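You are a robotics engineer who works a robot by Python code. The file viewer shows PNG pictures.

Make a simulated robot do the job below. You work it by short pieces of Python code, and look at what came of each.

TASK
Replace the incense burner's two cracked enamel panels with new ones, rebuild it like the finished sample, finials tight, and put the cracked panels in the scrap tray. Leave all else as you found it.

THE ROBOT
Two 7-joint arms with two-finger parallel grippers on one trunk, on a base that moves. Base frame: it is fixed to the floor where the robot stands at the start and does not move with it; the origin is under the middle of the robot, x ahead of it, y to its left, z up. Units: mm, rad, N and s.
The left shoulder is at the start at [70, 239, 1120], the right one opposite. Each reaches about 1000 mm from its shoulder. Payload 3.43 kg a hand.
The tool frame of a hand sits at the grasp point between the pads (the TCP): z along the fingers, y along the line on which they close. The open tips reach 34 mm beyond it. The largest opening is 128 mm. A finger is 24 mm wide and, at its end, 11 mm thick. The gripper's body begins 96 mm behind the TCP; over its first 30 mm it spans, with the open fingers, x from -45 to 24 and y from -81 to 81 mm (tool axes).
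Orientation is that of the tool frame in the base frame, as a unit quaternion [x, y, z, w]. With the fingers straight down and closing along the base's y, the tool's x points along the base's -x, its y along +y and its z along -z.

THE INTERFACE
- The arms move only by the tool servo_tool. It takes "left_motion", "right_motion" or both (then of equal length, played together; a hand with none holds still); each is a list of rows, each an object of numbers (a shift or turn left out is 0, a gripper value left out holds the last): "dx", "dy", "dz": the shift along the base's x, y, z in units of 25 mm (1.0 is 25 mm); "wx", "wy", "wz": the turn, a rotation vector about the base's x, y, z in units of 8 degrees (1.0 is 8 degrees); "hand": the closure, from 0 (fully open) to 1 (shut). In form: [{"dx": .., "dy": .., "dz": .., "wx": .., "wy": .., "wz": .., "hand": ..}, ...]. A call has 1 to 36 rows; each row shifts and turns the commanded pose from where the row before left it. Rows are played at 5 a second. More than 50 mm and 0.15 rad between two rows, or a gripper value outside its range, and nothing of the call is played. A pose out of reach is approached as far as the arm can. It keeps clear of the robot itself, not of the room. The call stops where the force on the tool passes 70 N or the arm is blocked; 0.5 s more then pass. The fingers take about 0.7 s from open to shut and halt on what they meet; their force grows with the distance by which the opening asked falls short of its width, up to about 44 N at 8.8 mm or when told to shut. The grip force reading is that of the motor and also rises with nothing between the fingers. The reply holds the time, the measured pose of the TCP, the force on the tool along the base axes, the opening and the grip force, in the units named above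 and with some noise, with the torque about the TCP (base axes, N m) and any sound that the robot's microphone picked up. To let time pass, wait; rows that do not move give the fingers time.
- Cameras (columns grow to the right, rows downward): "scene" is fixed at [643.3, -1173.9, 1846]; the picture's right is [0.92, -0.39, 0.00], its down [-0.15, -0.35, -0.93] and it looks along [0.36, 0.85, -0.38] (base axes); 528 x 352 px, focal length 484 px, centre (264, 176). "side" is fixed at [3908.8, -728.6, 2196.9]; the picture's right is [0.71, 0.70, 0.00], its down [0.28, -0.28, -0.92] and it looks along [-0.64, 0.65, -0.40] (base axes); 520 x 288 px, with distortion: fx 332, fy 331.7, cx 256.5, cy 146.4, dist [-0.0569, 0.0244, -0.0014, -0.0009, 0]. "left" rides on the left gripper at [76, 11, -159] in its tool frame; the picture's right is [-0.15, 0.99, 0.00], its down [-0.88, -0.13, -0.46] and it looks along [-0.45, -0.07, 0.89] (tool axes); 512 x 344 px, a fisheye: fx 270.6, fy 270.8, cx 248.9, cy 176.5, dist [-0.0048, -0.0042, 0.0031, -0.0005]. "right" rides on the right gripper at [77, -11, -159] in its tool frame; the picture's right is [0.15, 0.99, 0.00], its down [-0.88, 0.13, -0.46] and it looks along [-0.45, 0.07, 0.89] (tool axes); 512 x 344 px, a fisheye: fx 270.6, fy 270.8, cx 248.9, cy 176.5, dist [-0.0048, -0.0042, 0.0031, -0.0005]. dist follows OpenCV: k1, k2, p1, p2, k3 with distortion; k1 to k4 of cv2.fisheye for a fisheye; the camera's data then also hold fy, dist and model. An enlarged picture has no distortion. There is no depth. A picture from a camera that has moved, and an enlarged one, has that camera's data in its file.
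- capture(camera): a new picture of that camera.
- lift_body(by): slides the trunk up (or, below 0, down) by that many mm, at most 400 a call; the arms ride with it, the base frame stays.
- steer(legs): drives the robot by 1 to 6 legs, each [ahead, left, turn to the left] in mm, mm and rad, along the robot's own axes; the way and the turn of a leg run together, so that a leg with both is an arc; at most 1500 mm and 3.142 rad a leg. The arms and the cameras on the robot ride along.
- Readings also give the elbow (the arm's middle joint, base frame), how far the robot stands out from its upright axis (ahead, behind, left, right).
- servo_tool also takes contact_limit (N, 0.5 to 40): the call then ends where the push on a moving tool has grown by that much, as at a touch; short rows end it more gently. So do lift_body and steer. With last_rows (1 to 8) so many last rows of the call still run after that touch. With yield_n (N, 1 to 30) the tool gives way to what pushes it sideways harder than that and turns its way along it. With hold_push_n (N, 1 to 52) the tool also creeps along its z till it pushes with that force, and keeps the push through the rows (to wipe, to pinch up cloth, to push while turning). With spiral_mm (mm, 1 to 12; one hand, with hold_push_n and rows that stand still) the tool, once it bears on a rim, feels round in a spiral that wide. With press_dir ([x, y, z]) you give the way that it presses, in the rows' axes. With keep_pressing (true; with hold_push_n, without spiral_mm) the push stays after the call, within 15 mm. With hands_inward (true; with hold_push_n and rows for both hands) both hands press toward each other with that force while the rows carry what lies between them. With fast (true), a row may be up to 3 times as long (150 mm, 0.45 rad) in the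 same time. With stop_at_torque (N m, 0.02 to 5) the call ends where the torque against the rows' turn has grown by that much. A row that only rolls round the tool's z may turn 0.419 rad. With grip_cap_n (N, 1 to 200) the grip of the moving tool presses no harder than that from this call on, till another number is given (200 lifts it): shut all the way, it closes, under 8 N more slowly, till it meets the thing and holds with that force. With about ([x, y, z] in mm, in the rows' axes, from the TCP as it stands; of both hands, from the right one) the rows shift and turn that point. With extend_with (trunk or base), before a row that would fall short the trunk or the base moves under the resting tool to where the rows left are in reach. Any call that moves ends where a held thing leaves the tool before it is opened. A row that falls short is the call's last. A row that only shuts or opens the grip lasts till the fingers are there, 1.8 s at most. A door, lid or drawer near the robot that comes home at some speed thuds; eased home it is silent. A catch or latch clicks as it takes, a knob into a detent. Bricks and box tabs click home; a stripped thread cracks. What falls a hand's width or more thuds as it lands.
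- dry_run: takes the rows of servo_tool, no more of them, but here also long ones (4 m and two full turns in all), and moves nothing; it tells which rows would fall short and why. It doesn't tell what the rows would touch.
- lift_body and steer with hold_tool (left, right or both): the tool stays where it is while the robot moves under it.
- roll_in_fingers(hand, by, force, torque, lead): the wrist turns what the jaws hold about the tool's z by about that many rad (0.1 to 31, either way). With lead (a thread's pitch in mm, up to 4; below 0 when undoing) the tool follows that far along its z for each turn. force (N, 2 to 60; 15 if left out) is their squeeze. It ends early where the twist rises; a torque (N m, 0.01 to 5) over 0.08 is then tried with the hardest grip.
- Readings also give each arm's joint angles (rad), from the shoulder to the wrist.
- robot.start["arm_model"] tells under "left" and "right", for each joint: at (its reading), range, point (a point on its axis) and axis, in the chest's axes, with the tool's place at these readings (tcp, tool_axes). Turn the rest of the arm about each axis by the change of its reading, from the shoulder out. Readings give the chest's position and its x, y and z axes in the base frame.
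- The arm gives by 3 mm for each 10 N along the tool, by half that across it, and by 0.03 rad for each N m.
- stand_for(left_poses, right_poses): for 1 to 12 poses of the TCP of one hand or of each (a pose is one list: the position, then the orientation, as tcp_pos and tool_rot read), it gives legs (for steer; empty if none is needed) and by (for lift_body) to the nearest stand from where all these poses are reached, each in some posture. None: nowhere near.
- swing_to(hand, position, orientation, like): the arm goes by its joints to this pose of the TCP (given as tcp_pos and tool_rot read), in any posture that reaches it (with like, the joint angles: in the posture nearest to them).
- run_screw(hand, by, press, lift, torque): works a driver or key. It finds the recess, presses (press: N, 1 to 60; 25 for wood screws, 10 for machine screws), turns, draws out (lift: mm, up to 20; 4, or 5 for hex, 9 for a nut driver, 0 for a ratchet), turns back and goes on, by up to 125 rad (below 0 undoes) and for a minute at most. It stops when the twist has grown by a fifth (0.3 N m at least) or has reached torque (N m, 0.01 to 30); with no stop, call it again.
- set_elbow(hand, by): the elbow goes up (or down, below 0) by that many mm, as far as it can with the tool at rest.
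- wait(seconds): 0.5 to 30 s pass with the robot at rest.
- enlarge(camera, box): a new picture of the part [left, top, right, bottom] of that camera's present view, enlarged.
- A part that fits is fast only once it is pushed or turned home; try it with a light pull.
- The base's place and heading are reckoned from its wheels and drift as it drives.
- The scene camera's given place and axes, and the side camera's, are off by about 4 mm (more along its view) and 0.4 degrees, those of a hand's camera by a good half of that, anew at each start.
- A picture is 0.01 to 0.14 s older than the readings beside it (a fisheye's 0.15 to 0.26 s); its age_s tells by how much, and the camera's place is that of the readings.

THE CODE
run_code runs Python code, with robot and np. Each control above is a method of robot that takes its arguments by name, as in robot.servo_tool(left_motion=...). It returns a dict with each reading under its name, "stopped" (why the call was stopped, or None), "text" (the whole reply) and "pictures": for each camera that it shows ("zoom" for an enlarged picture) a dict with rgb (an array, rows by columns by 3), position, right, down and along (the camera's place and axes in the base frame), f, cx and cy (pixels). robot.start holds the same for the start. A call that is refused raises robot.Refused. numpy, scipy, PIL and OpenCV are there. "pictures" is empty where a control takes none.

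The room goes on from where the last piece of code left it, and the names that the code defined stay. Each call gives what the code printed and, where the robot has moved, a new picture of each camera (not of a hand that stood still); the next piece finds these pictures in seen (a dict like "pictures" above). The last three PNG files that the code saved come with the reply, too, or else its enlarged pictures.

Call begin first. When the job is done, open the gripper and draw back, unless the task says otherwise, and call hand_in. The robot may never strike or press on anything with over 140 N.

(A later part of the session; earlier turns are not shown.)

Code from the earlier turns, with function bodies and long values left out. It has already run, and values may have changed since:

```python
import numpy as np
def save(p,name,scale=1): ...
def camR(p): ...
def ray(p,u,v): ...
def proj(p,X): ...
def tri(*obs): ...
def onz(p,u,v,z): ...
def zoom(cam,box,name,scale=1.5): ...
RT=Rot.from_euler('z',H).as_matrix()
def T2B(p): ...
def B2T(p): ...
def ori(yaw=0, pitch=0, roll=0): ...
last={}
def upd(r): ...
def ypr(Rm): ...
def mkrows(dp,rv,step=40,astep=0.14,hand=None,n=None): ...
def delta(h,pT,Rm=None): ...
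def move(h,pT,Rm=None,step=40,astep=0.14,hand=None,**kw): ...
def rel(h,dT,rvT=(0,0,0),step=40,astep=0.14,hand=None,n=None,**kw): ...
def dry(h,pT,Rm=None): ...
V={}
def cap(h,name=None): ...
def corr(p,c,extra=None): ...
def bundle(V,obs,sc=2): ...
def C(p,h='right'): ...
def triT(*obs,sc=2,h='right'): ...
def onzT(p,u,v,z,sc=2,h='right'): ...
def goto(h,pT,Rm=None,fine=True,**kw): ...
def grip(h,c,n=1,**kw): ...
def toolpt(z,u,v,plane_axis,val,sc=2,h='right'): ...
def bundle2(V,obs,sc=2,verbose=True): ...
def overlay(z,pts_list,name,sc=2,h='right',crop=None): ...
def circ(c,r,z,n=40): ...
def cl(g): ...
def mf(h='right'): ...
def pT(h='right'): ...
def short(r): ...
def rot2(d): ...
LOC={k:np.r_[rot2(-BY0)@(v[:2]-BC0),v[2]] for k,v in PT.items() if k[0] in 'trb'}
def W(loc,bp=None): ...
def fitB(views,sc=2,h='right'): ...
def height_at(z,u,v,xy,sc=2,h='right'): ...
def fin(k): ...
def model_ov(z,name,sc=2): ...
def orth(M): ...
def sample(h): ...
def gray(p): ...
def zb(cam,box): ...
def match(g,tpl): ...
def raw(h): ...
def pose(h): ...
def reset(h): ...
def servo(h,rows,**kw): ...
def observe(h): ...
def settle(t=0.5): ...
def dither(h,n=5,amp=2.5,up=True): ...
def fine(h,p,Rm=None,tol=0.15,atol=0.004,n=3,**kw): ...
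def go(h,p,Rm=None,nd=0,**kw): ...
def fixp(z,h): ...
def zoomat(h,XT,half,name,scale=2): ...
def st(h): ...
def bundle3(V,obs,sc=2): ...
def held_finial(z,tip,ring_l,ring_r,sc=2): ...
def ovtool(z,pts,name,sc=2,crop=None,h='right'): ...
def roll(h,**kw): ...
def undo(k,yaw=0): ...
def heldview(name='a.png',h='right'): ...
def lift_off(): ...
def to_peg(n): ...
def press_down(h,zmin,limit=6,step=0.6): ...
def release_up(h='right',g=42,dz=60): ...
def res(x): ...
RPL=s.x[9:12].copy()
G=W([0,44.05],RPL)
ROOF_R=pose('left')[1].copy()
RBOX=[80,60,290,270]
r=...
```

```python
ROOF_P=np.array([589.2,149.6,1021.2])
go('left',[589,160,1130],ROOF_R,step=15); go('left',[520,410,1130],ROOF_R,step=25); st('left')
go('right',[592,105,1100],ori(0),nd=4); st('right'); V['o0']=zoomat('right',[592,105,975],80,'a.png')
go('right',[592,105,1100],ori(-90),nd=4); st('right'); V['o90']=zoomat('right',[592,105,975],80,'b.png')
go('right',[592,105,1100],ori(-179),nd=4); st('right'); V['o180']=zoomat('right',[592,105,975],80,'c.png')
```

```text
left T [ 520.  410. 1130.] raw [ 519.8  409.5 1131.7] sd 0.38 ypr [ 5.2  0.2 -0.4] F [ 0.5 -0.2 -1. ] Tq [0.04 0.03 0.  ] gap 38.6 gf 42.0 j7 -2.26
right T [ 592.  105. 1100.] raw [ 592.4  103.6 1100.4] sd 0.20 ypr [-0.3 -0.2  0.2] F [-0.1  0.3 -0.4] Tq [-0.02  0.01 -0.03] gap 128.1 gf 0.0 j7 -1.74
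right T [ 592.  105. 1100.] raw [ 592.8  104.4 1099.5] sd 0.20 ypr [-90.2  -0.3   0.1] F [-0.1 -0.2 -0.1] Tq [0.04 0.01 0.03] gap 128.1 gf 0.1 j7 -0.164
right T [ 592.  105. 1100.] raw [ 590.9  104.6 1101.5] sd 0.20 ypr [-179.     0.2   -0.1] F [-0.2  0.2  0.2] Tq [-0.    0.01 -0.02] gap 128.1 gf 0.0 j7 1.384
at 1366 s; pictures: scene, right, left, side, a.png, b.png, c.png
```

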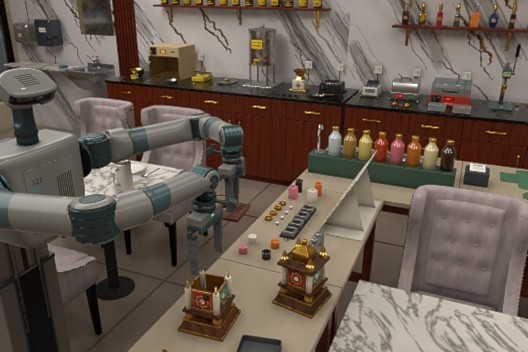

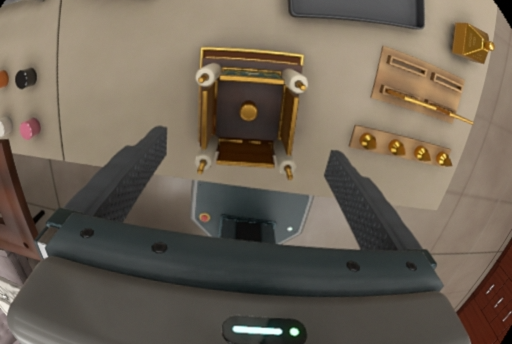

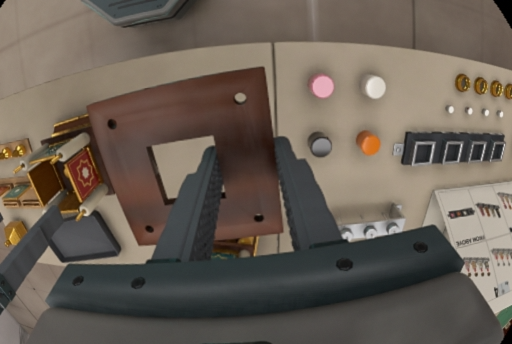

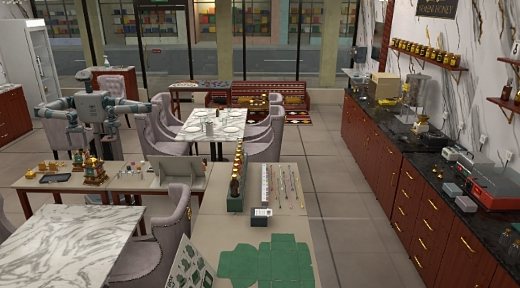

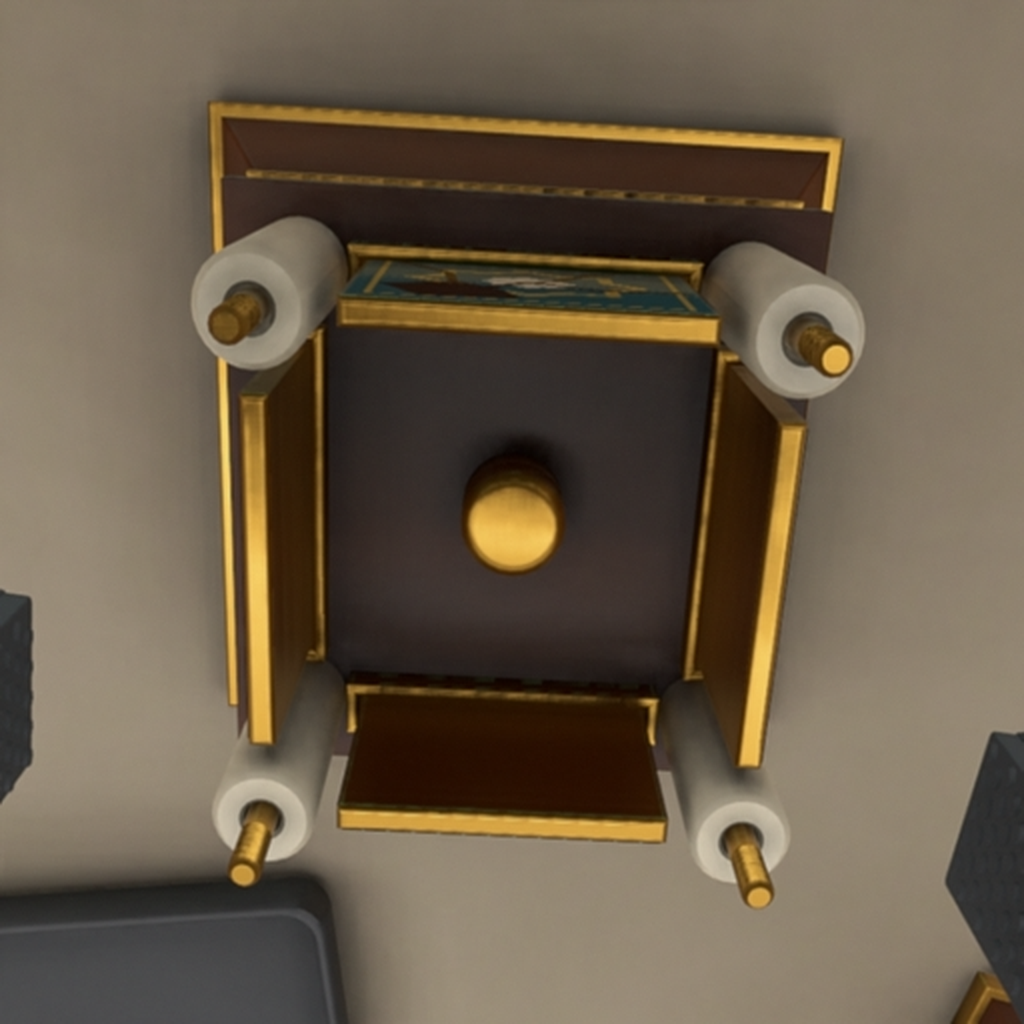

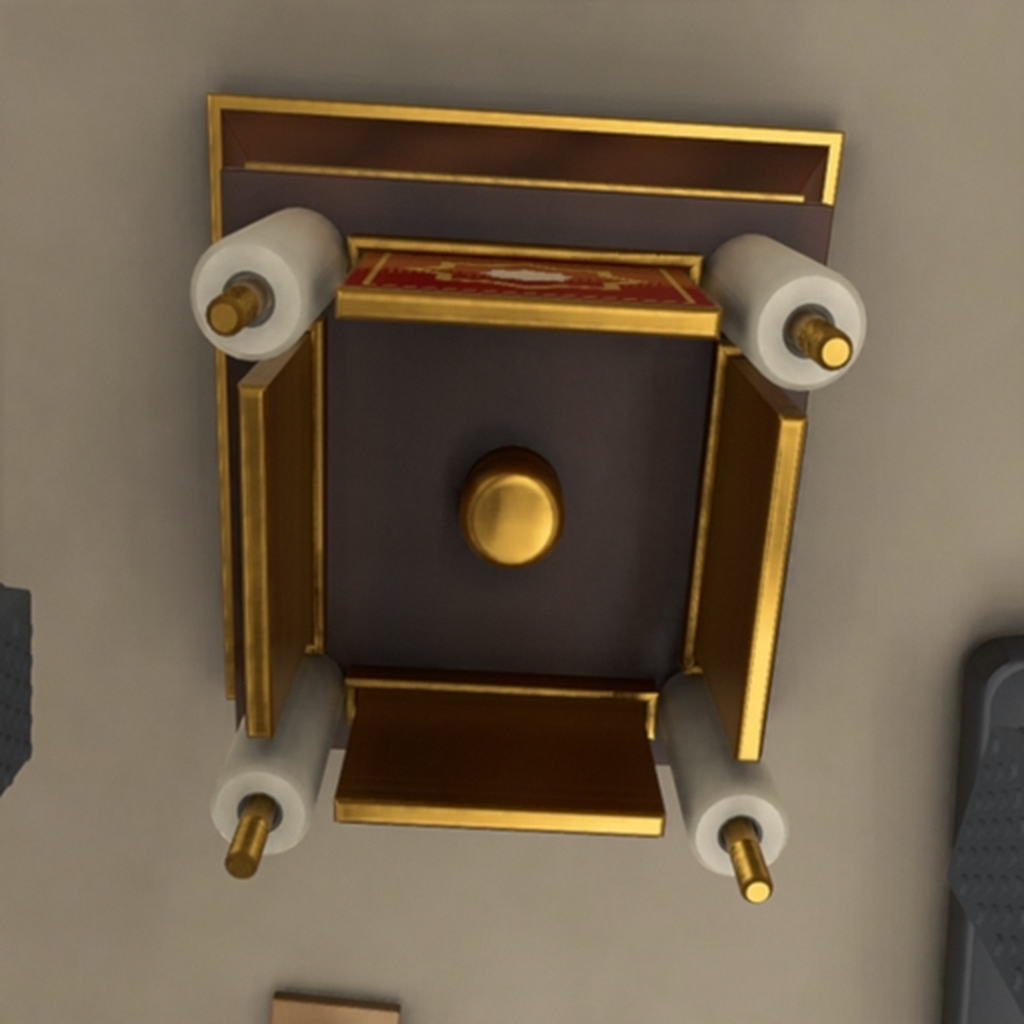

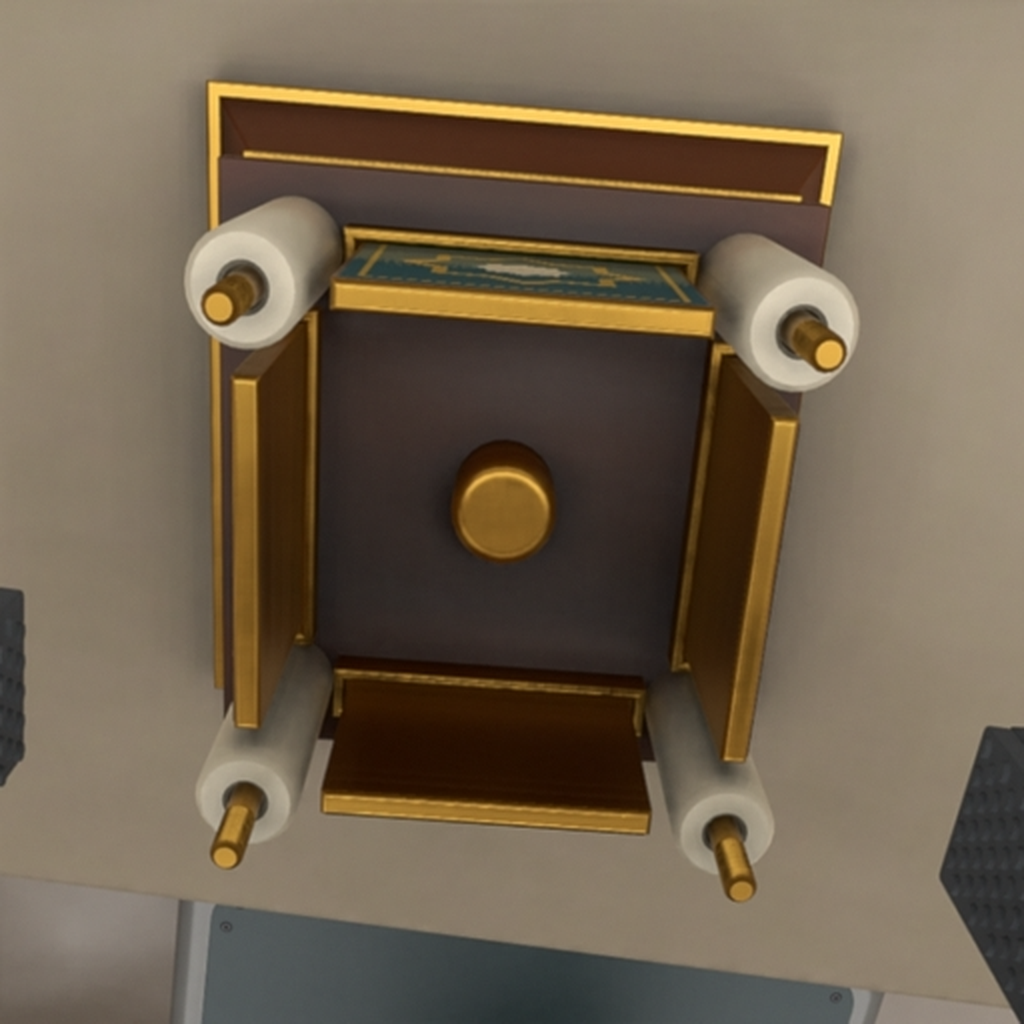

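```python
o0=dict(sNR=(227,326),sNL=(835,358),sFR=(243,875),sFL=(757,896),bNR=(208,102),bNL=(844,139),NoR=(341,298),NiR=(339,324),NoL=(719,319),NiL=(717,344),RoN=(241,394),RiN=(267,396),RoF=(249,743),RiF=(273,744),kNoR=(347,243),kNoL=(704,263),kRiF=(326,660),kRiN=(325,330),kFiR=(346,684),kFiL=(659,699),kLiN=(721,350),kLiF=(684,679))
o90=dict(sNL=(224,318),sFL=(835,351),sNR=(240,865),sFR=(757,891),bNL=(207,95),bFL=(844,132),NoL=(240,388),NiL=(266,389),NoR=(247,736),NiR=(272,737),RiN=(336,800),RoN=(335,821),RiF=(664,816),RoF=(663,836),kRiN=(345,677),kRiF=(658,693),kNiL=(324,322),kNiR=(324,653),kFiL=(721,345),kFiR=(683,672))
o180=dict(sFL=(218,307),sFR=(829,354),sNL=(225,857),sNR=(740,890),bFL=(206,81),bFR=(843,134),NiL=(323,793),NoL=(321,813),NiR=(650,814),NoR=(648,834),RiF=(773,417),RoF=(798,420),RiN=(723,760),RoN=(746,762),kNiL=(334,668),kNiR=(646,691),kRiF=(714,343),kRiN=(673,670),kLiF=(319,311),kLiN=(314,643))
OV=[(V['o0'],o0),(V['o90'],o90),(V['o180'],o180)]
for z,o in OV: fitB([(z,{n:uv for n,uv in o.items() if n in LOC})])
BP=fitB([(z,{n:uv for n,uv in o.items() if n in LOC}) for z,o in OV])
def toloc(p): return np.r_[rot2(-BP[2])@(np.array(p[:2])-BP[:2]),p[2:]]
for k in sorted(set(o0)|set(o90)|set(o180)):
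    ob=[(z,*o[k]) for z,o in OV if k in o]
    if len(ob)>1: X,e=triT(*ob); print(k,toloc(X).round(1),e)
```

```text
fit [591.89 105.94   5.23] res [-1.9 -0.2 -0.3  0.6 -0.4 -1.   1.8  1.   1.   0.2  0.6 -0.3]
fit [592.75 105.2    5.17] res [-0.3 -0.7 -0.8  0.4  0.3  1.8  0.3 -0.4  0.8 -1.1  0.1 -0.1]
fit [592.63 105.2    5.16] res [ 0.  -1.  -0.1 -0.6 -0.9  0.5  1.1  1.4  0.1  0.5 -0.2  0.1]
fit [592.42 105.43   5.13] res [-4.9  2.4 -3.9  4.3 -3.9  0.9 -2.2  3.6 -0.7  1.7 -1.5  2.6 -2.2 -2.9 -2.4 -1.2 -1.7  0.2 -1.5 -1.6 -0.4 -2.7 -0.8 -1.1 -1.5 -0.  -1.8  0.8 -2.5
  1.2 -0.7  2.4 -0.8  1.1 -1.3  1.1]
NiL [-43.9  31.4 992.6] [0.8, 0.6, 0.4]
NiR [-43.7 -31.7 992.6] [0.8, 0.5, 0.3]
NoL [-48.   31.4 993.1] [0.5, 0.5, 0.1]
NoR [-48.  -31.5 993. ] [0.9, 0.4, 0.5]
RiF [ 31.7 -43.8 992.6] [0.7, 0.5, 0.2]
RiN [-31.6 -43.9 992.6] [0.9, 0.5, 0.4]
RoF [ 31.7 -48.2 992.8] [0.6, 0.5, 0.1]
RoN [-31.7 -48.3 992.6] [0.9, 0.5, 0.4]
bFL [ 74.9  74.5 860. ] [0.0, 0.0]
bNL [-74.9  74.5 860.8] [0.5, 0.5]
kFiL [ 40.5  35.3 933.4] [0.8, 0.8]
kFiR [ 40.6 -35.4 932.6] [0.4, 0.4]
kLiF [ 35.3  40.6 931.6] [0.7, 0.7]
kLiN [-35.4  40.7 930.3] [0.9, 0.9]
kNiL [-39.7  34.8 933.7] [0.0, 0.0]
kNiR [-40.  -35.5 933.1] [0.2, 0.2]
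kRiF [ 35.3 -40.5 932.7] [1.0, 0.6, 0.4]
kRiN [-35.2 -40.7 932.5] [0.9, 0.3, 0.6]
sFL [  45.9   46.  1018.4] [0.6, 0.6, 0.2]
sFR [  46.   -45.8 1019.1] [0.7, 0.3, 0.3]
sNL [ -46.    45.9 1018.4] [0.8, 0.5, 0.3]
sNR [ -45.9  -45.8 1018.3] [0.6, 0.4, 0.3]
at 1366 s; pictures: none, as the robot has not moved
```

```python
BP=np.array([592.4,105.45,5.15]); print(ypr(ROOF_R))
go('right',[592,105,1100],ori(-90),hand=cl(26))
SR=W([0,-46.0]); SN=W([-46.0,0])
go('right',[*SR,1060],ori(BP[2]),nd=3)
go('right',[*SR,1002],ori(BP[2]),step=3,contact_limit=5); st('right')
V['oldR']=zoomat('right',[*SR,975],65,'a.png')
z2=zoom('scene',[170,245,250,315],'b.png',2)
```

```text
[ 5.219  0.189 -0.173]
right T [ 596.5   59.6 1002. ] raw [ 596.6   60.2 1000.8] sd 0.24 ypr [ 5.3 -0.   0.1] F [ 0.1 -0.  -0.1] Tq [ 0.03 -0.03  0.02] gap 25.9 gf 0.1 j7 -1.85
at 1393 s; pictures: scene, right, side, a.png, b.png
```

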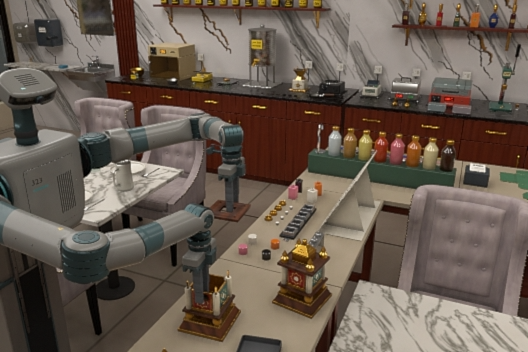

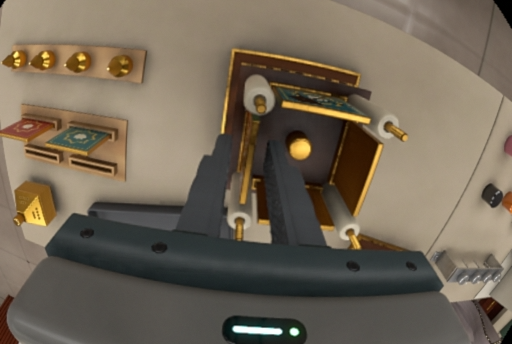

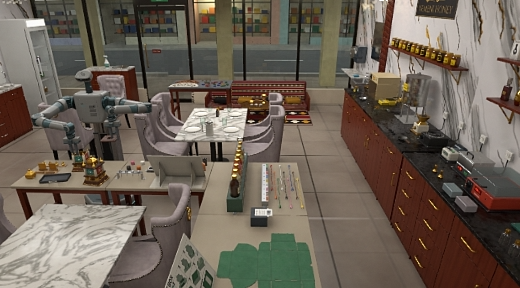

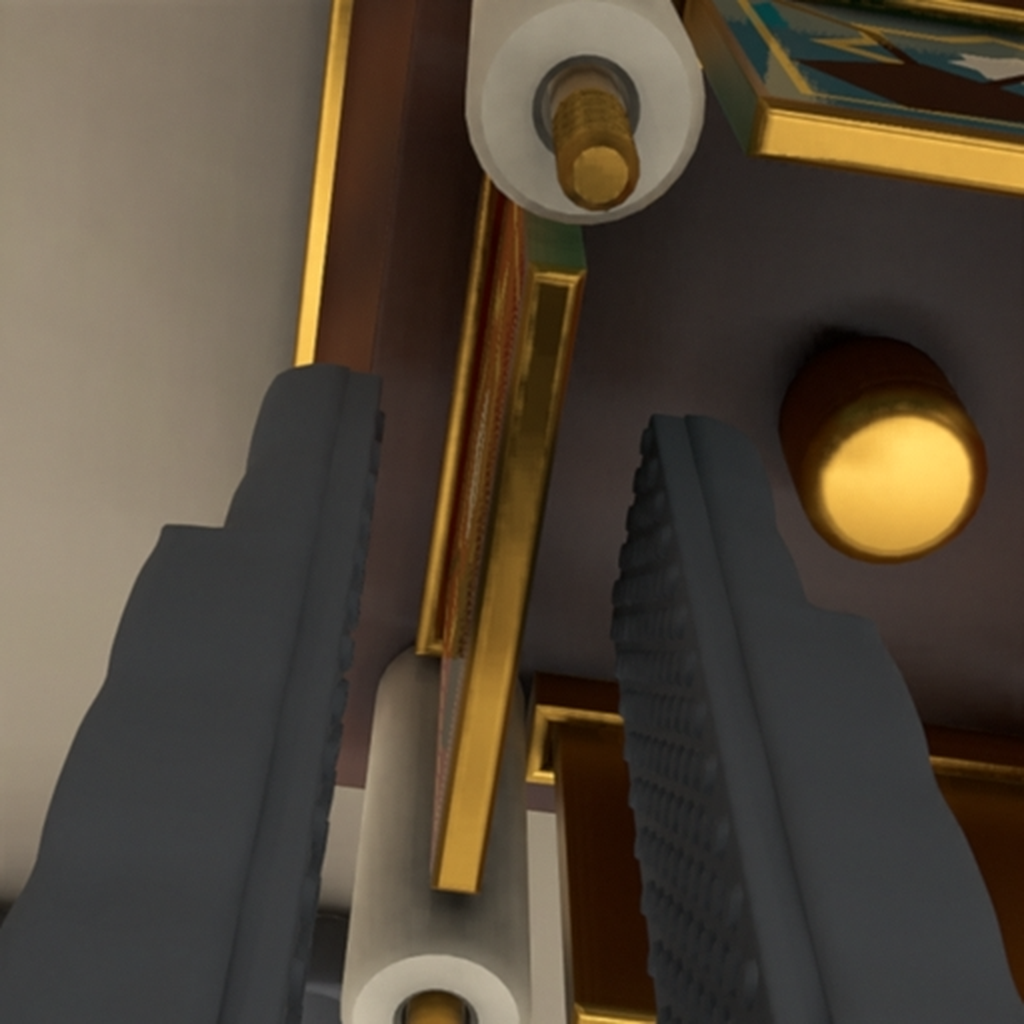

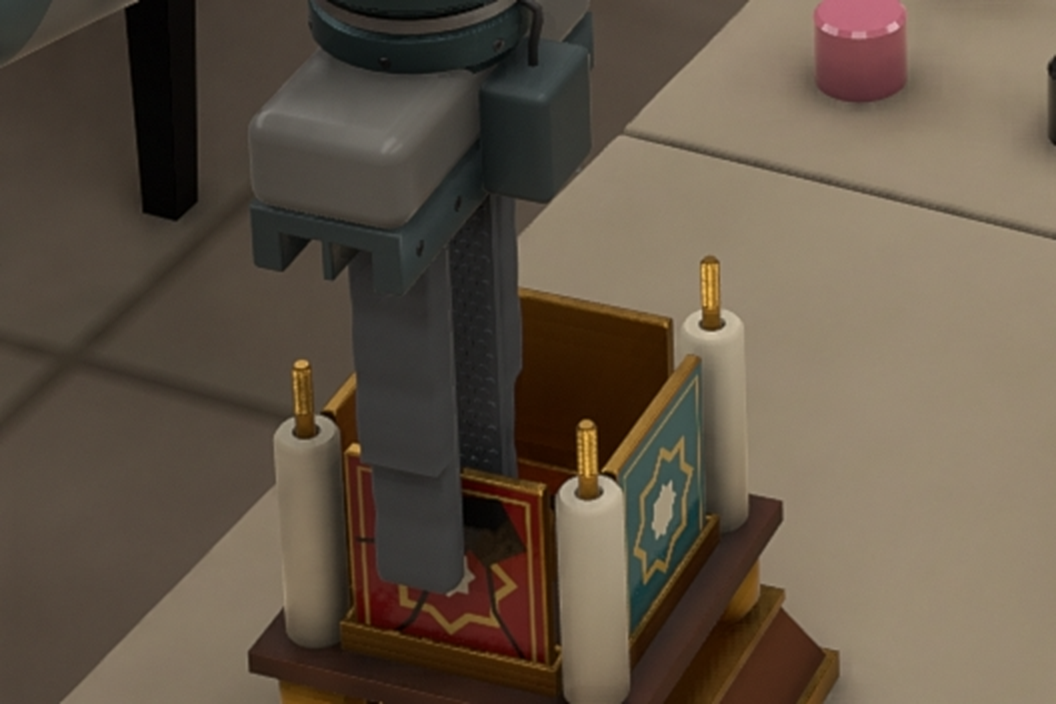

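```python
PBOX=[185,75,315,225]
def pview(name='a.png'): return fixp(zoom('right',PBOX,name,2),'right')
grip('right',cl(10),grip_cap_n=20); grip('right',1.0,grip_cap_n=20); settle(1); st('right')
REF={}
REF['R0']=pview('a.png')
r=rel('right',[0,0,14],step=1,contact_limit=5); settle(); st('right')
REF['R14']=pview('b.png')
if not r['stopped']:
    r=rel('right',[0,0,106],step=4,contact_limit=5); settle(); st('right')
z2=zoom('scene',[170,235,250,315],'c.png',2)
```

```text
right T [ 596.5   59.6 1002. ] raw [ 596.6   60.3 1000.7] sd 0.24 ypr [ 5.3 -0.1 -0. ] F [-0.4  0.6 -0.2] Tq [0.03 0.06 0.  ] gap 4.1 gf 23.3 j7 -1.85
right T [ 596.6   59.7 1016. ] raw [ 596.7   59.9 1016.4] sd 0.22 ypr [ 5.1 -0.   0. ] F [ 0.3  0.2 -1. ] Tq [0.01 0.02 0.02] gap 4.1 gf 23.4 j7 -1.847
right T [ 596.7   59.8 1121.6] raw [ 596.4   60.  1121.3] sd 0.28 ypr [ 5.1 -0.   0. ] F [ 0.2 -0.1 -0.5] Tq [ 0.   -0.04  0.01] gap 4.1 gf 22.8 j7 -1.85
at 1406 s; pictures: scene, right, side, a.png, b.png, c.png
```

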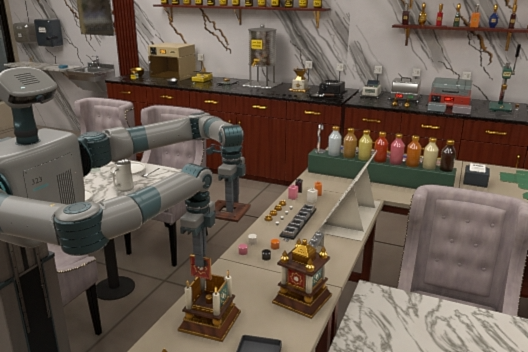

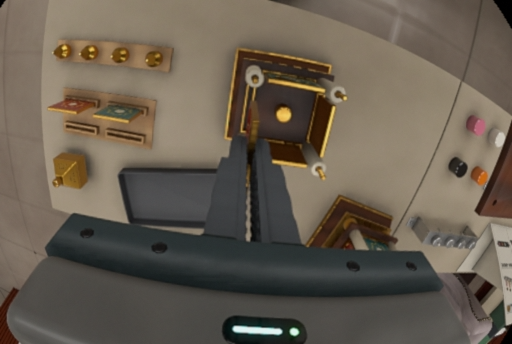

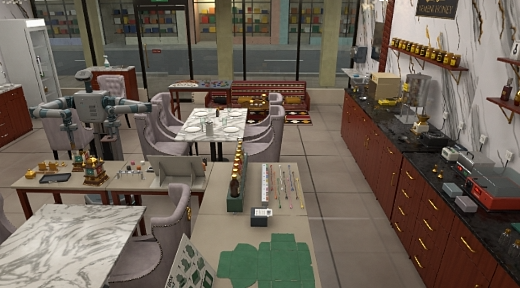

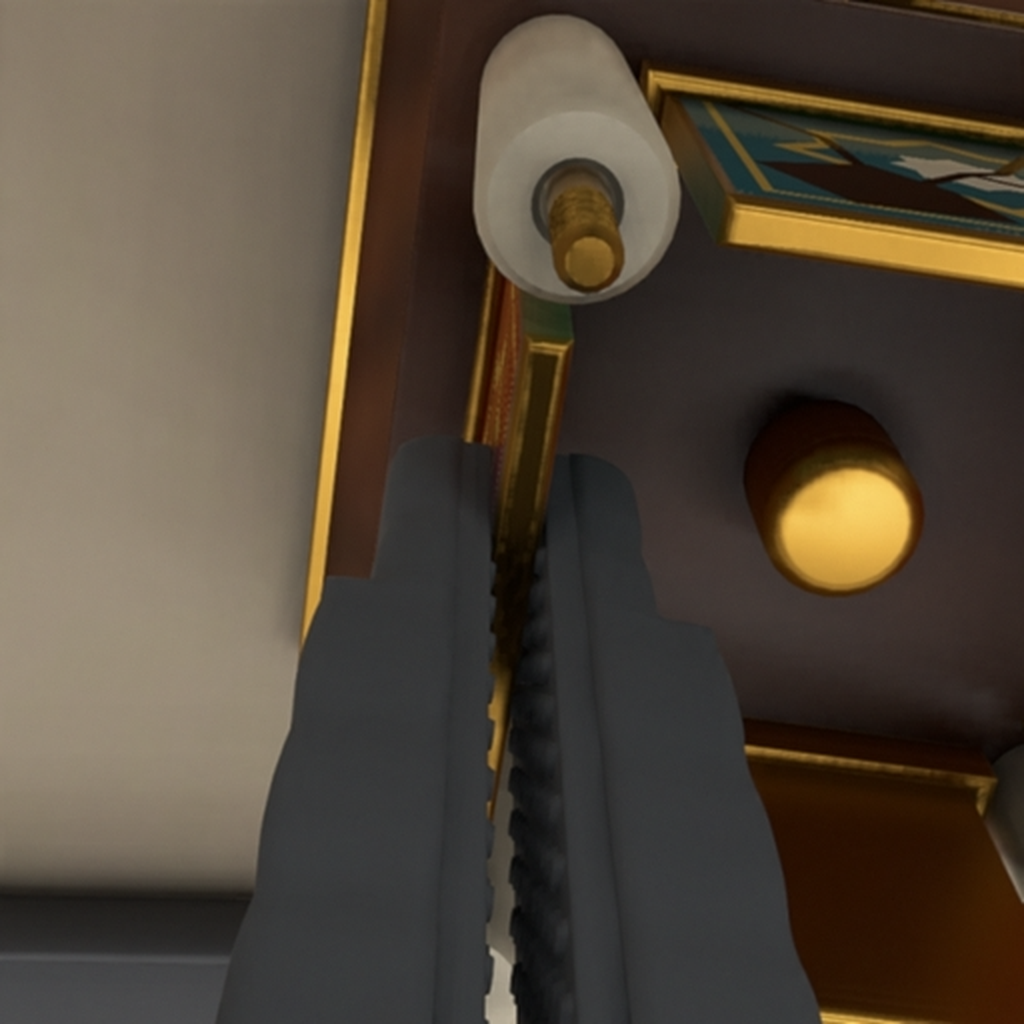

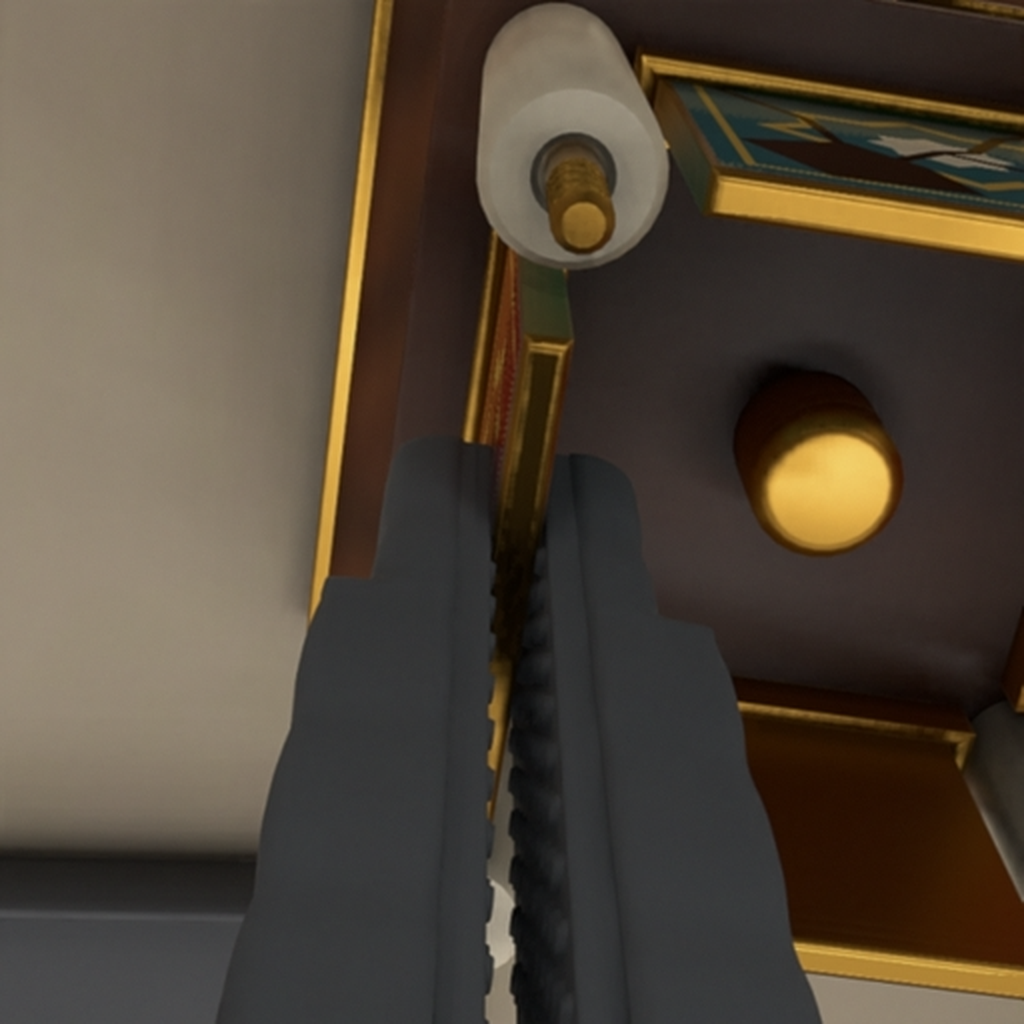

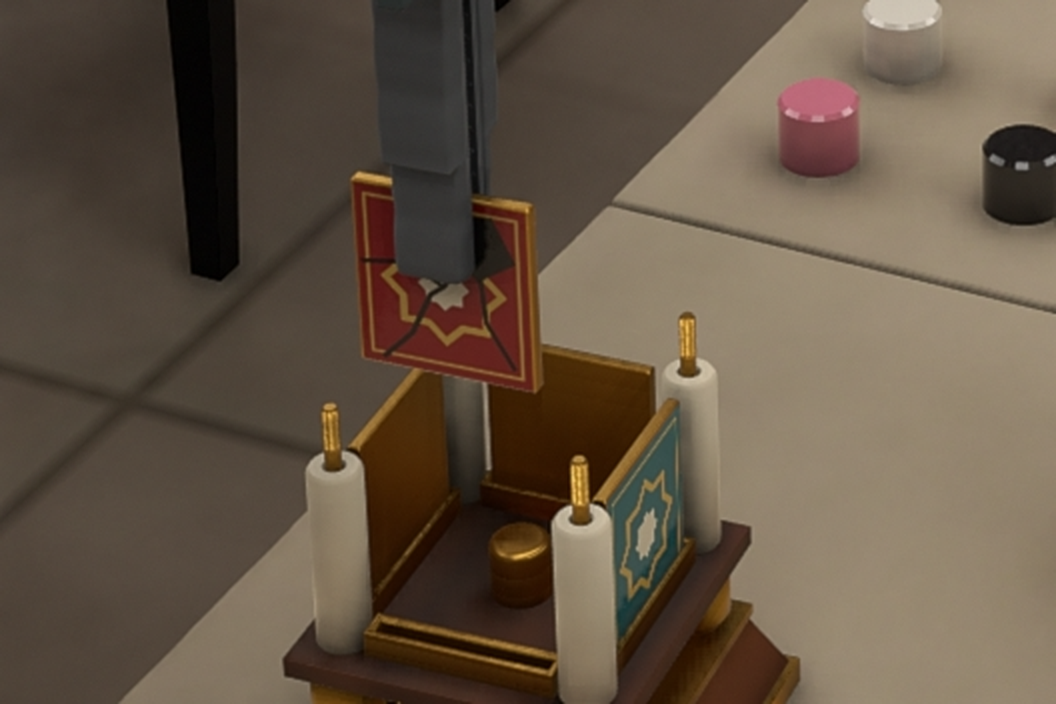

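```python
go('right',[620,-20,1122],ori(8),step=25)
print(dry('right',[790,-20,1020],ori(13)))
go('right',[780,-30,1060],ori(13),step=25); st('right'); print(last['right_joint angles'])
V['tr1']=fixp(zoom('right',[120,30,380,240],'a.png',2),'right')
zs=zoom('side',[25,150,85,195],'b.png',2)
def trayW(x,y,c=(805,-24),yaw=13): return np.array(c)+rot2(yaw)@[x,y]
Rt=ori(13,0,35); e=T2B([*trayW(0,85),853]); tcp=B2T(e-Rt@[0,0,79]); print(tcp); print(dry('right',tcp,Rt))
```

```text
every row is in reach
right T [ 780.  -30. 1060.] raw [ 780.4  -29.5 1061.2] sd 0.29 ypr [13.2 -0.   0.1] F [-0.4 -0.3 -0.6] Tq [ 0.01 -0.01  0.01] gap 4.1 gf 23.9 j7 -2.658
[1.564, 0.045, -1.573, 0.761, -1.573, 1.559, -2.658]
[796.072  14.67  917.713]
right hand would fall short: row 4, 5 (row 4: joint 7 at its end (1 is at the shoulder); short by 17.0 mm and 0.07 rad; the last pose is in reach with the trunk moved by -100.0 mm; with extend_with the robot looks for a place from which the rows are in reach)
at 1414 s; pictures: scene, right, side, a.png, b.png
```

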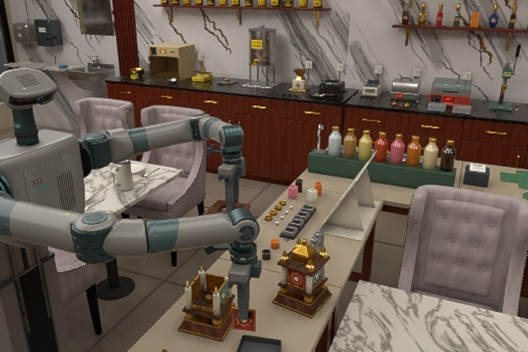

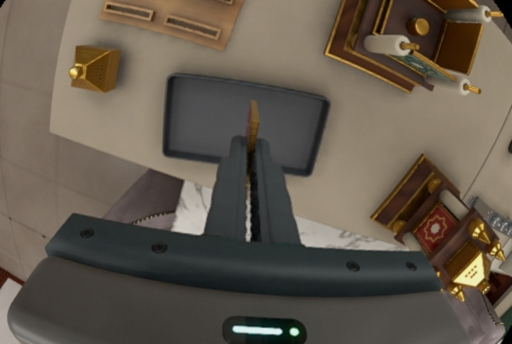

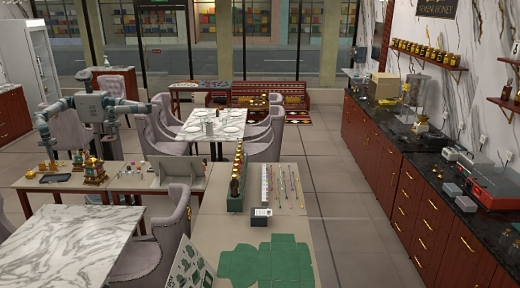

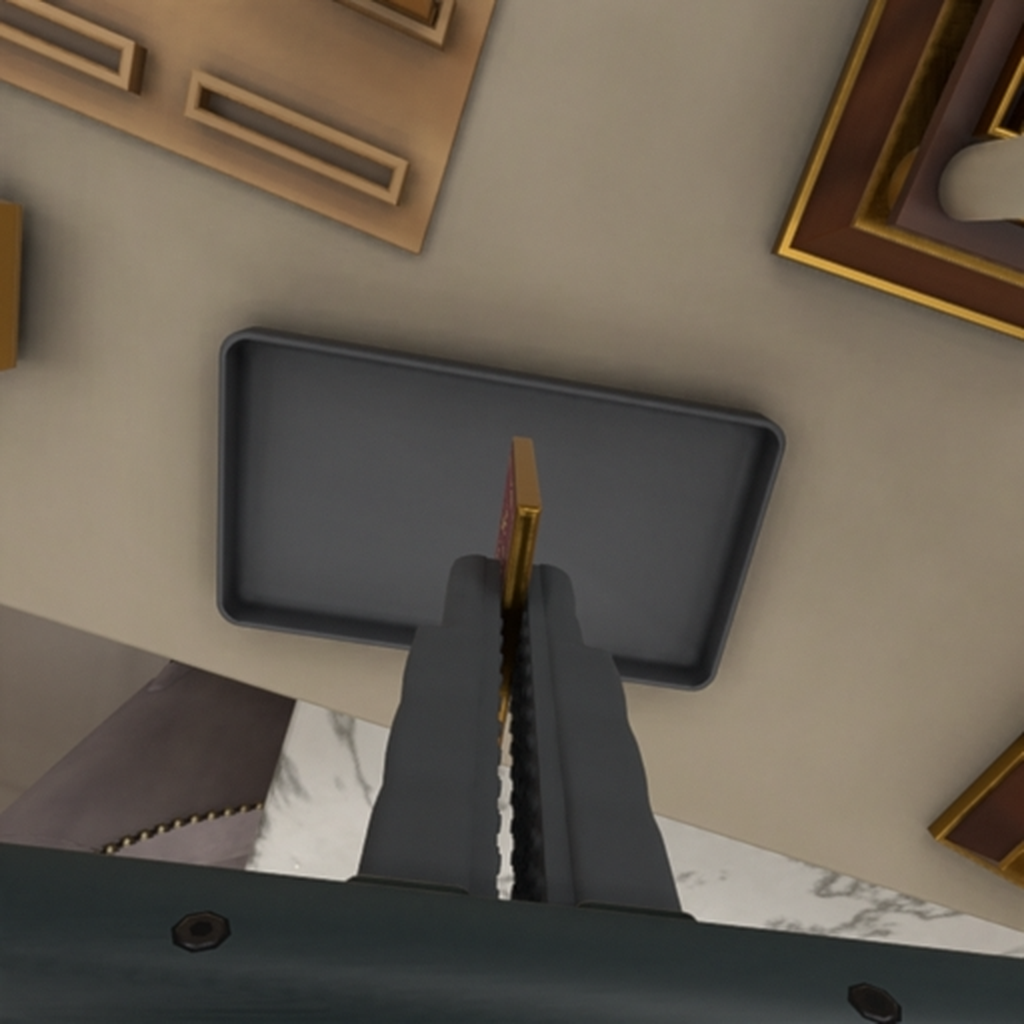

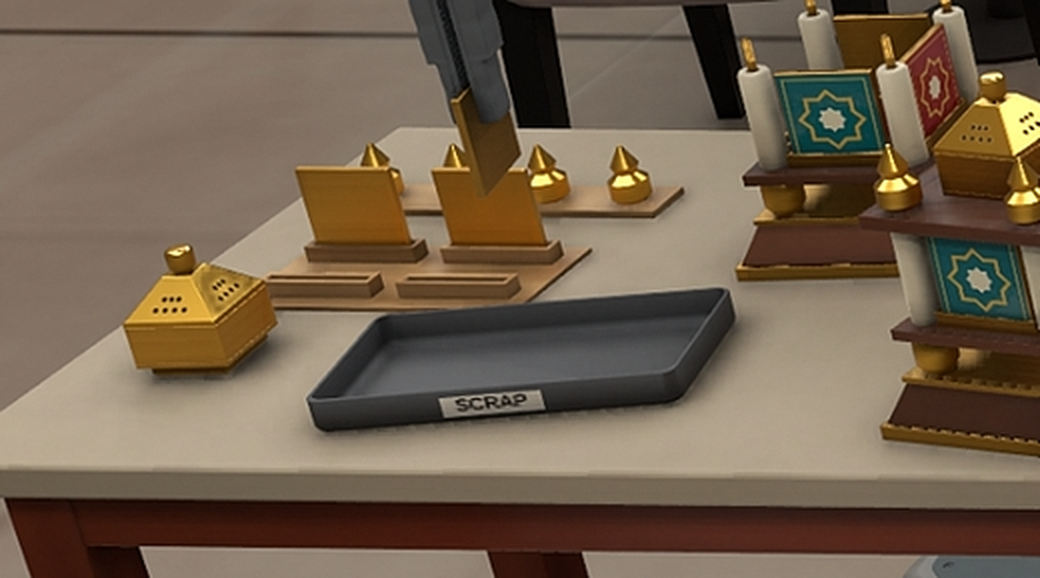

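```python
cs=[onzT(V['tr1'],*uv,872) for uv in [(222,330),(788,422),(708,692),(219,622)]]; print(cs)
TC=np.mean(cs,0)[:2]; d=(cs[1]-cs[0]+cs[2]-cs[3])[:2]/2; TY=np.degrees(np.arctan2(d[1],d[0]))-90; print(TC,TY,np.linalg.norm(d),np.linalg.norm(cs[3]-cs[0]))
def trayW(x,y): return TC+rot2(TY)@[x,y]
go('right',[780,-30,1060],ori(-77)); go('right',[780,-30,1060],ori(TY-180)); st('right')
Rt=ori(TY-180,0,-35); print(Rt[:,2]@RT)
def tray_tcp(y,z): return B2T(T2B([*trayW(0,y),z])-Rt@[0,0,79])
print(tray_tcp(85,853)); print(dry('right',tray_tcp(85,853),Rt)); print(dry('right',tray_tcp(5,853),Rt))
```

```text
[array([ 773.8, -145. ,  872. ]), array([725.3,  67.5, 872. ]), array([842.4,  93.9, 872. ]), array([ 889.7, -119.2,  872. ])]
[807.8 -25.7] 12.68550885366173 218.12439111662866 118.73689401361322
right T [ 780.  -30. 1060.] raw [ 780.1  -29.9 1059.4] sd 0.35 ypr [-167.6    0.1   -0.1] F [ 0.1 -0.1 -1. ] Tq [-0.04 -0.    0.01] gap 4.1 gf 23.0 j7 0.497
[-0.126  0.56  -0.819]
[799.085  13.019 917.713]
right hand would fall short: row 4, 5 (row 4: the arm is stretched; short by 11.0 mm and 0.035 rad; the last pose is in reach with the trunk moved by -150.0 mm; with extend_with the robot looks for a place from which the rows are in reach)
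right hand would fall short: row 4, 5 (row 4: the arm is stretched; short by 19.0 mm and 0.07 rad; no clear posture reaches the last pose from here; it does with the base 100.0 mm ahead and 0.0 to the left; it does with the tool turned by [-0.244, -0.349, -0.297] rad about the base axes; with extend_with the robot looks for a place from which the rows are in reach)
at 1428 s; pictures: scene, right, side
```

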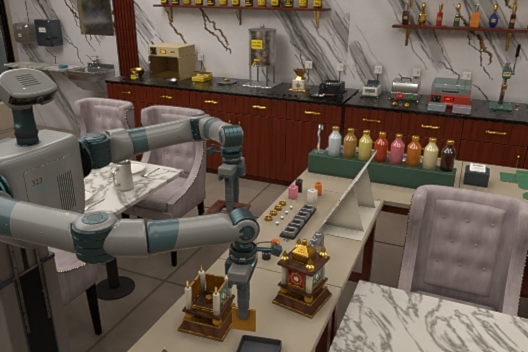

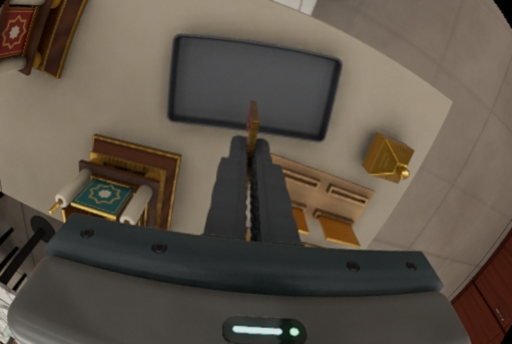

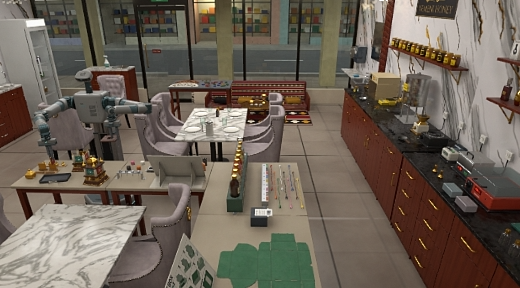

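```python
go('right',[780,-50,1060],ori(TY-270)); st('right')
Rt=ori(TY-270,0,-35); print(Rt[:,2]@RT)
def tray_tcp(x,y,z): return B2T(T2B([*trayW(x,y),z])-Rt@[0,0,79])
for y in(-58,15): print(tray_tcp(42,y,853),dry('right',tray_tcp(42,y,853),Rt))
go('right',tray_tcp(42,-58,980),Rt,step=20,astep=0.1); 
go('right',tray_tcp(42,-58,880),Rt,step=6,contact_limit=5); st('right'); print(last['right_elbow'])
zs=zoom('side',[20,125,100,195],'b.png',2)
```

```text
right T [ 780.  -50. 1060.] raw [ 779.4  -50.4 1059.5] sd 0.37 ypr [102.7   0.3  -0.2] F [ 0.2  0.  -1. ] Tq [0.01 0.   0.01] gap 4.1 gf 23.0 j7 2.068
[ 0.56   0.126 -0.819]
[817.305 -83.012 917.713] every row is in reach
[801.274 -11.794 917.713] every row is in reach
right T [817.3 -83.  944.7] raw [817.4 -83.5 943.6] sd 0.32 ypr [102.8   0.1 -35.1] F [ 0.1  0.1 -0.9] Tq [-0.    0.01  0.01] gap 4.1 gf 22.9 j7 2.548
[558.3, -193.2, 1218.7]
at 1447 s; pictures: scene, right, side, b.png
```

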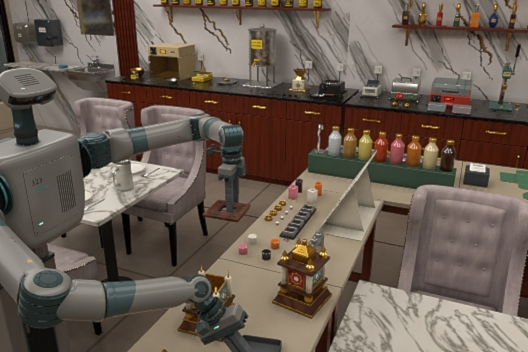

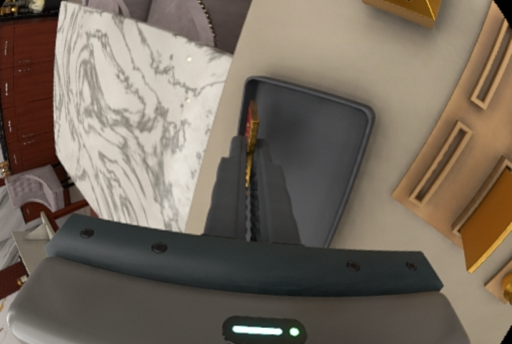

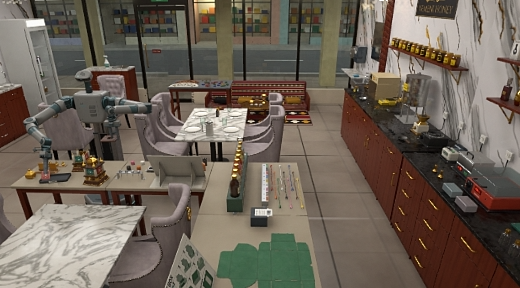

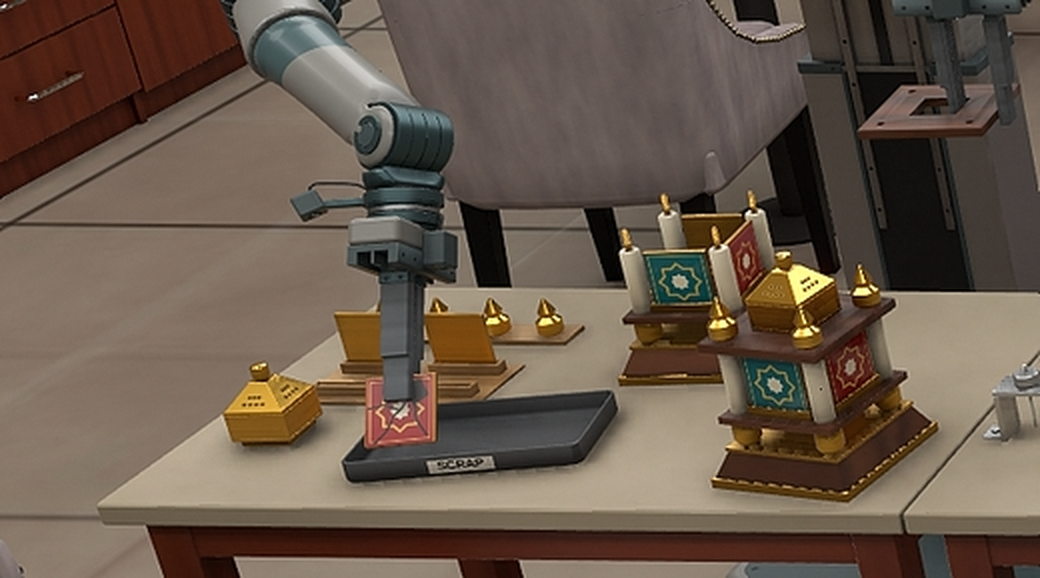

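```python
def lay():
    r=press_down('right',912,limit=2.5,step=1.0)
    rel('right',[0,0,1.0]); 
    g0=4
    servo('right',[dict(hand=cl(g)) for g in np.linspace(8,76,16)]); settle()
    z=zoom('side',[35,160,80,195],'a.png',1.5)
    d=rot2(TY)@[-16,0]; rel('right',[*d,0],step=1.5,contact_limit=4); settle()
    rel('right',[0,0,100],step=8); settle(); st('right')
    z=zoom('side',[35,160,80,195],'b.png',1.5)
lay()
```

```text
STOPPED: stopped in row 30 (right hand): the force on the tool changed by as much as was asked; the commanded pose now lies on the row's line, as far along as the tool got
right T [817.6 -82.6 918.9] raw [817.5 -82.7 919.5] sd 0.47 ypr [102.6  -0.2 -35.2] F [-0.2 -0.4  0.6] Tq [-0.01 -0.02 -0.03] gap 4.1 gf 23.4 j7 2.553
right T [ 801.7  -86.7 1019.1] raw [ 801.1  -87.2 1018.2] sd 0.32 ypr [102.8   0.2 -34.8] F [ 0.2 -0.1 -0.1] Tq [0.01 0.04 0.01] gap 75.7 gf 0.0 j7 2.559
at 1465 s; pictures: scene, right, side, a.png, b.png
```

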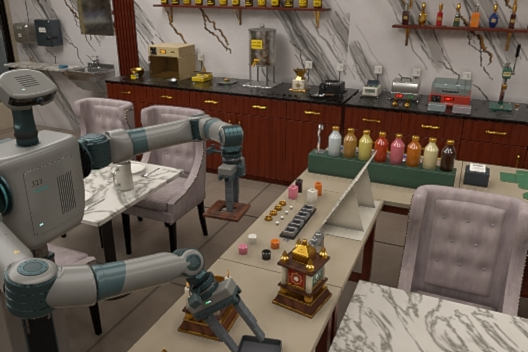

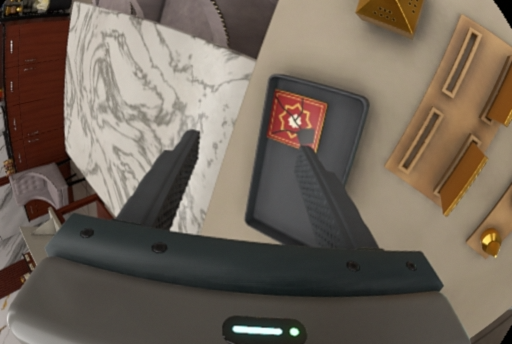

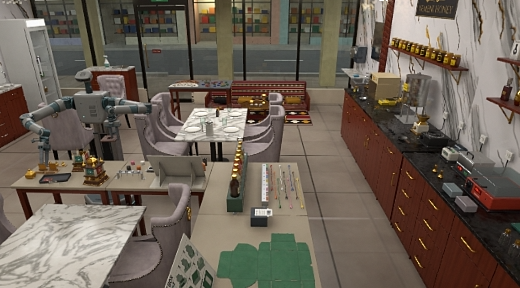

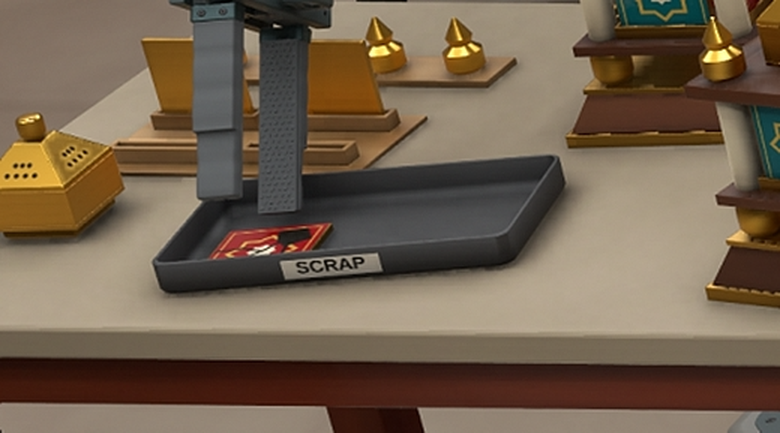

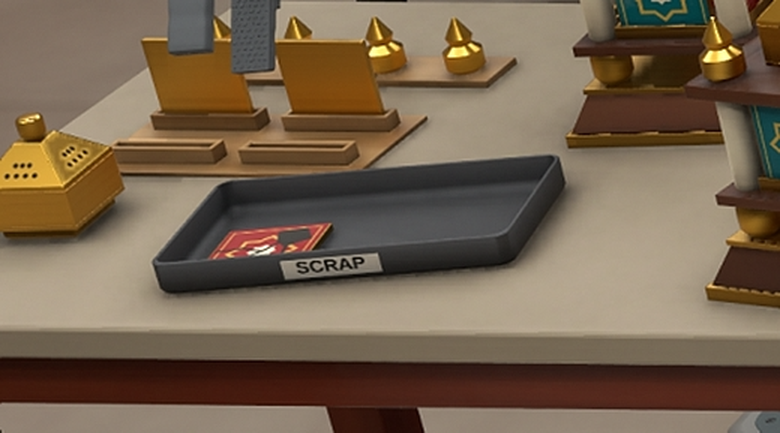

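```python
go('right',[760,-80,1120],ori(TY-270),step=20); go('right',[700,-50,1120],ori(-170)); 
go('right',[*SN,1120],ori(BP[2]-90),hand=cl(26)); go('right',[*SN,1060],ori(BP[2]-90),nd=3)
go('right',[*SN,1002],ori(BP[2]-90),step=3,contact_limit=5); st('right')
V['oldN']=pview('a.png')
z2=zoom('scene',[170,245,250,315],'b.png',2)
```

```text
right T [ 546.6  101.3 1002. ] raw [ 544.8  100.1 1002. ] sd 0.24 ypr [-84.9  -0.3   0.2] F [0.  0.4 0.3] Tq [-0.01 -0.01  0.01] gap 25.7 gf 0.1 j7 -0.117
at 1501 s; pictures: scene, right, side, a.png, b.png
```

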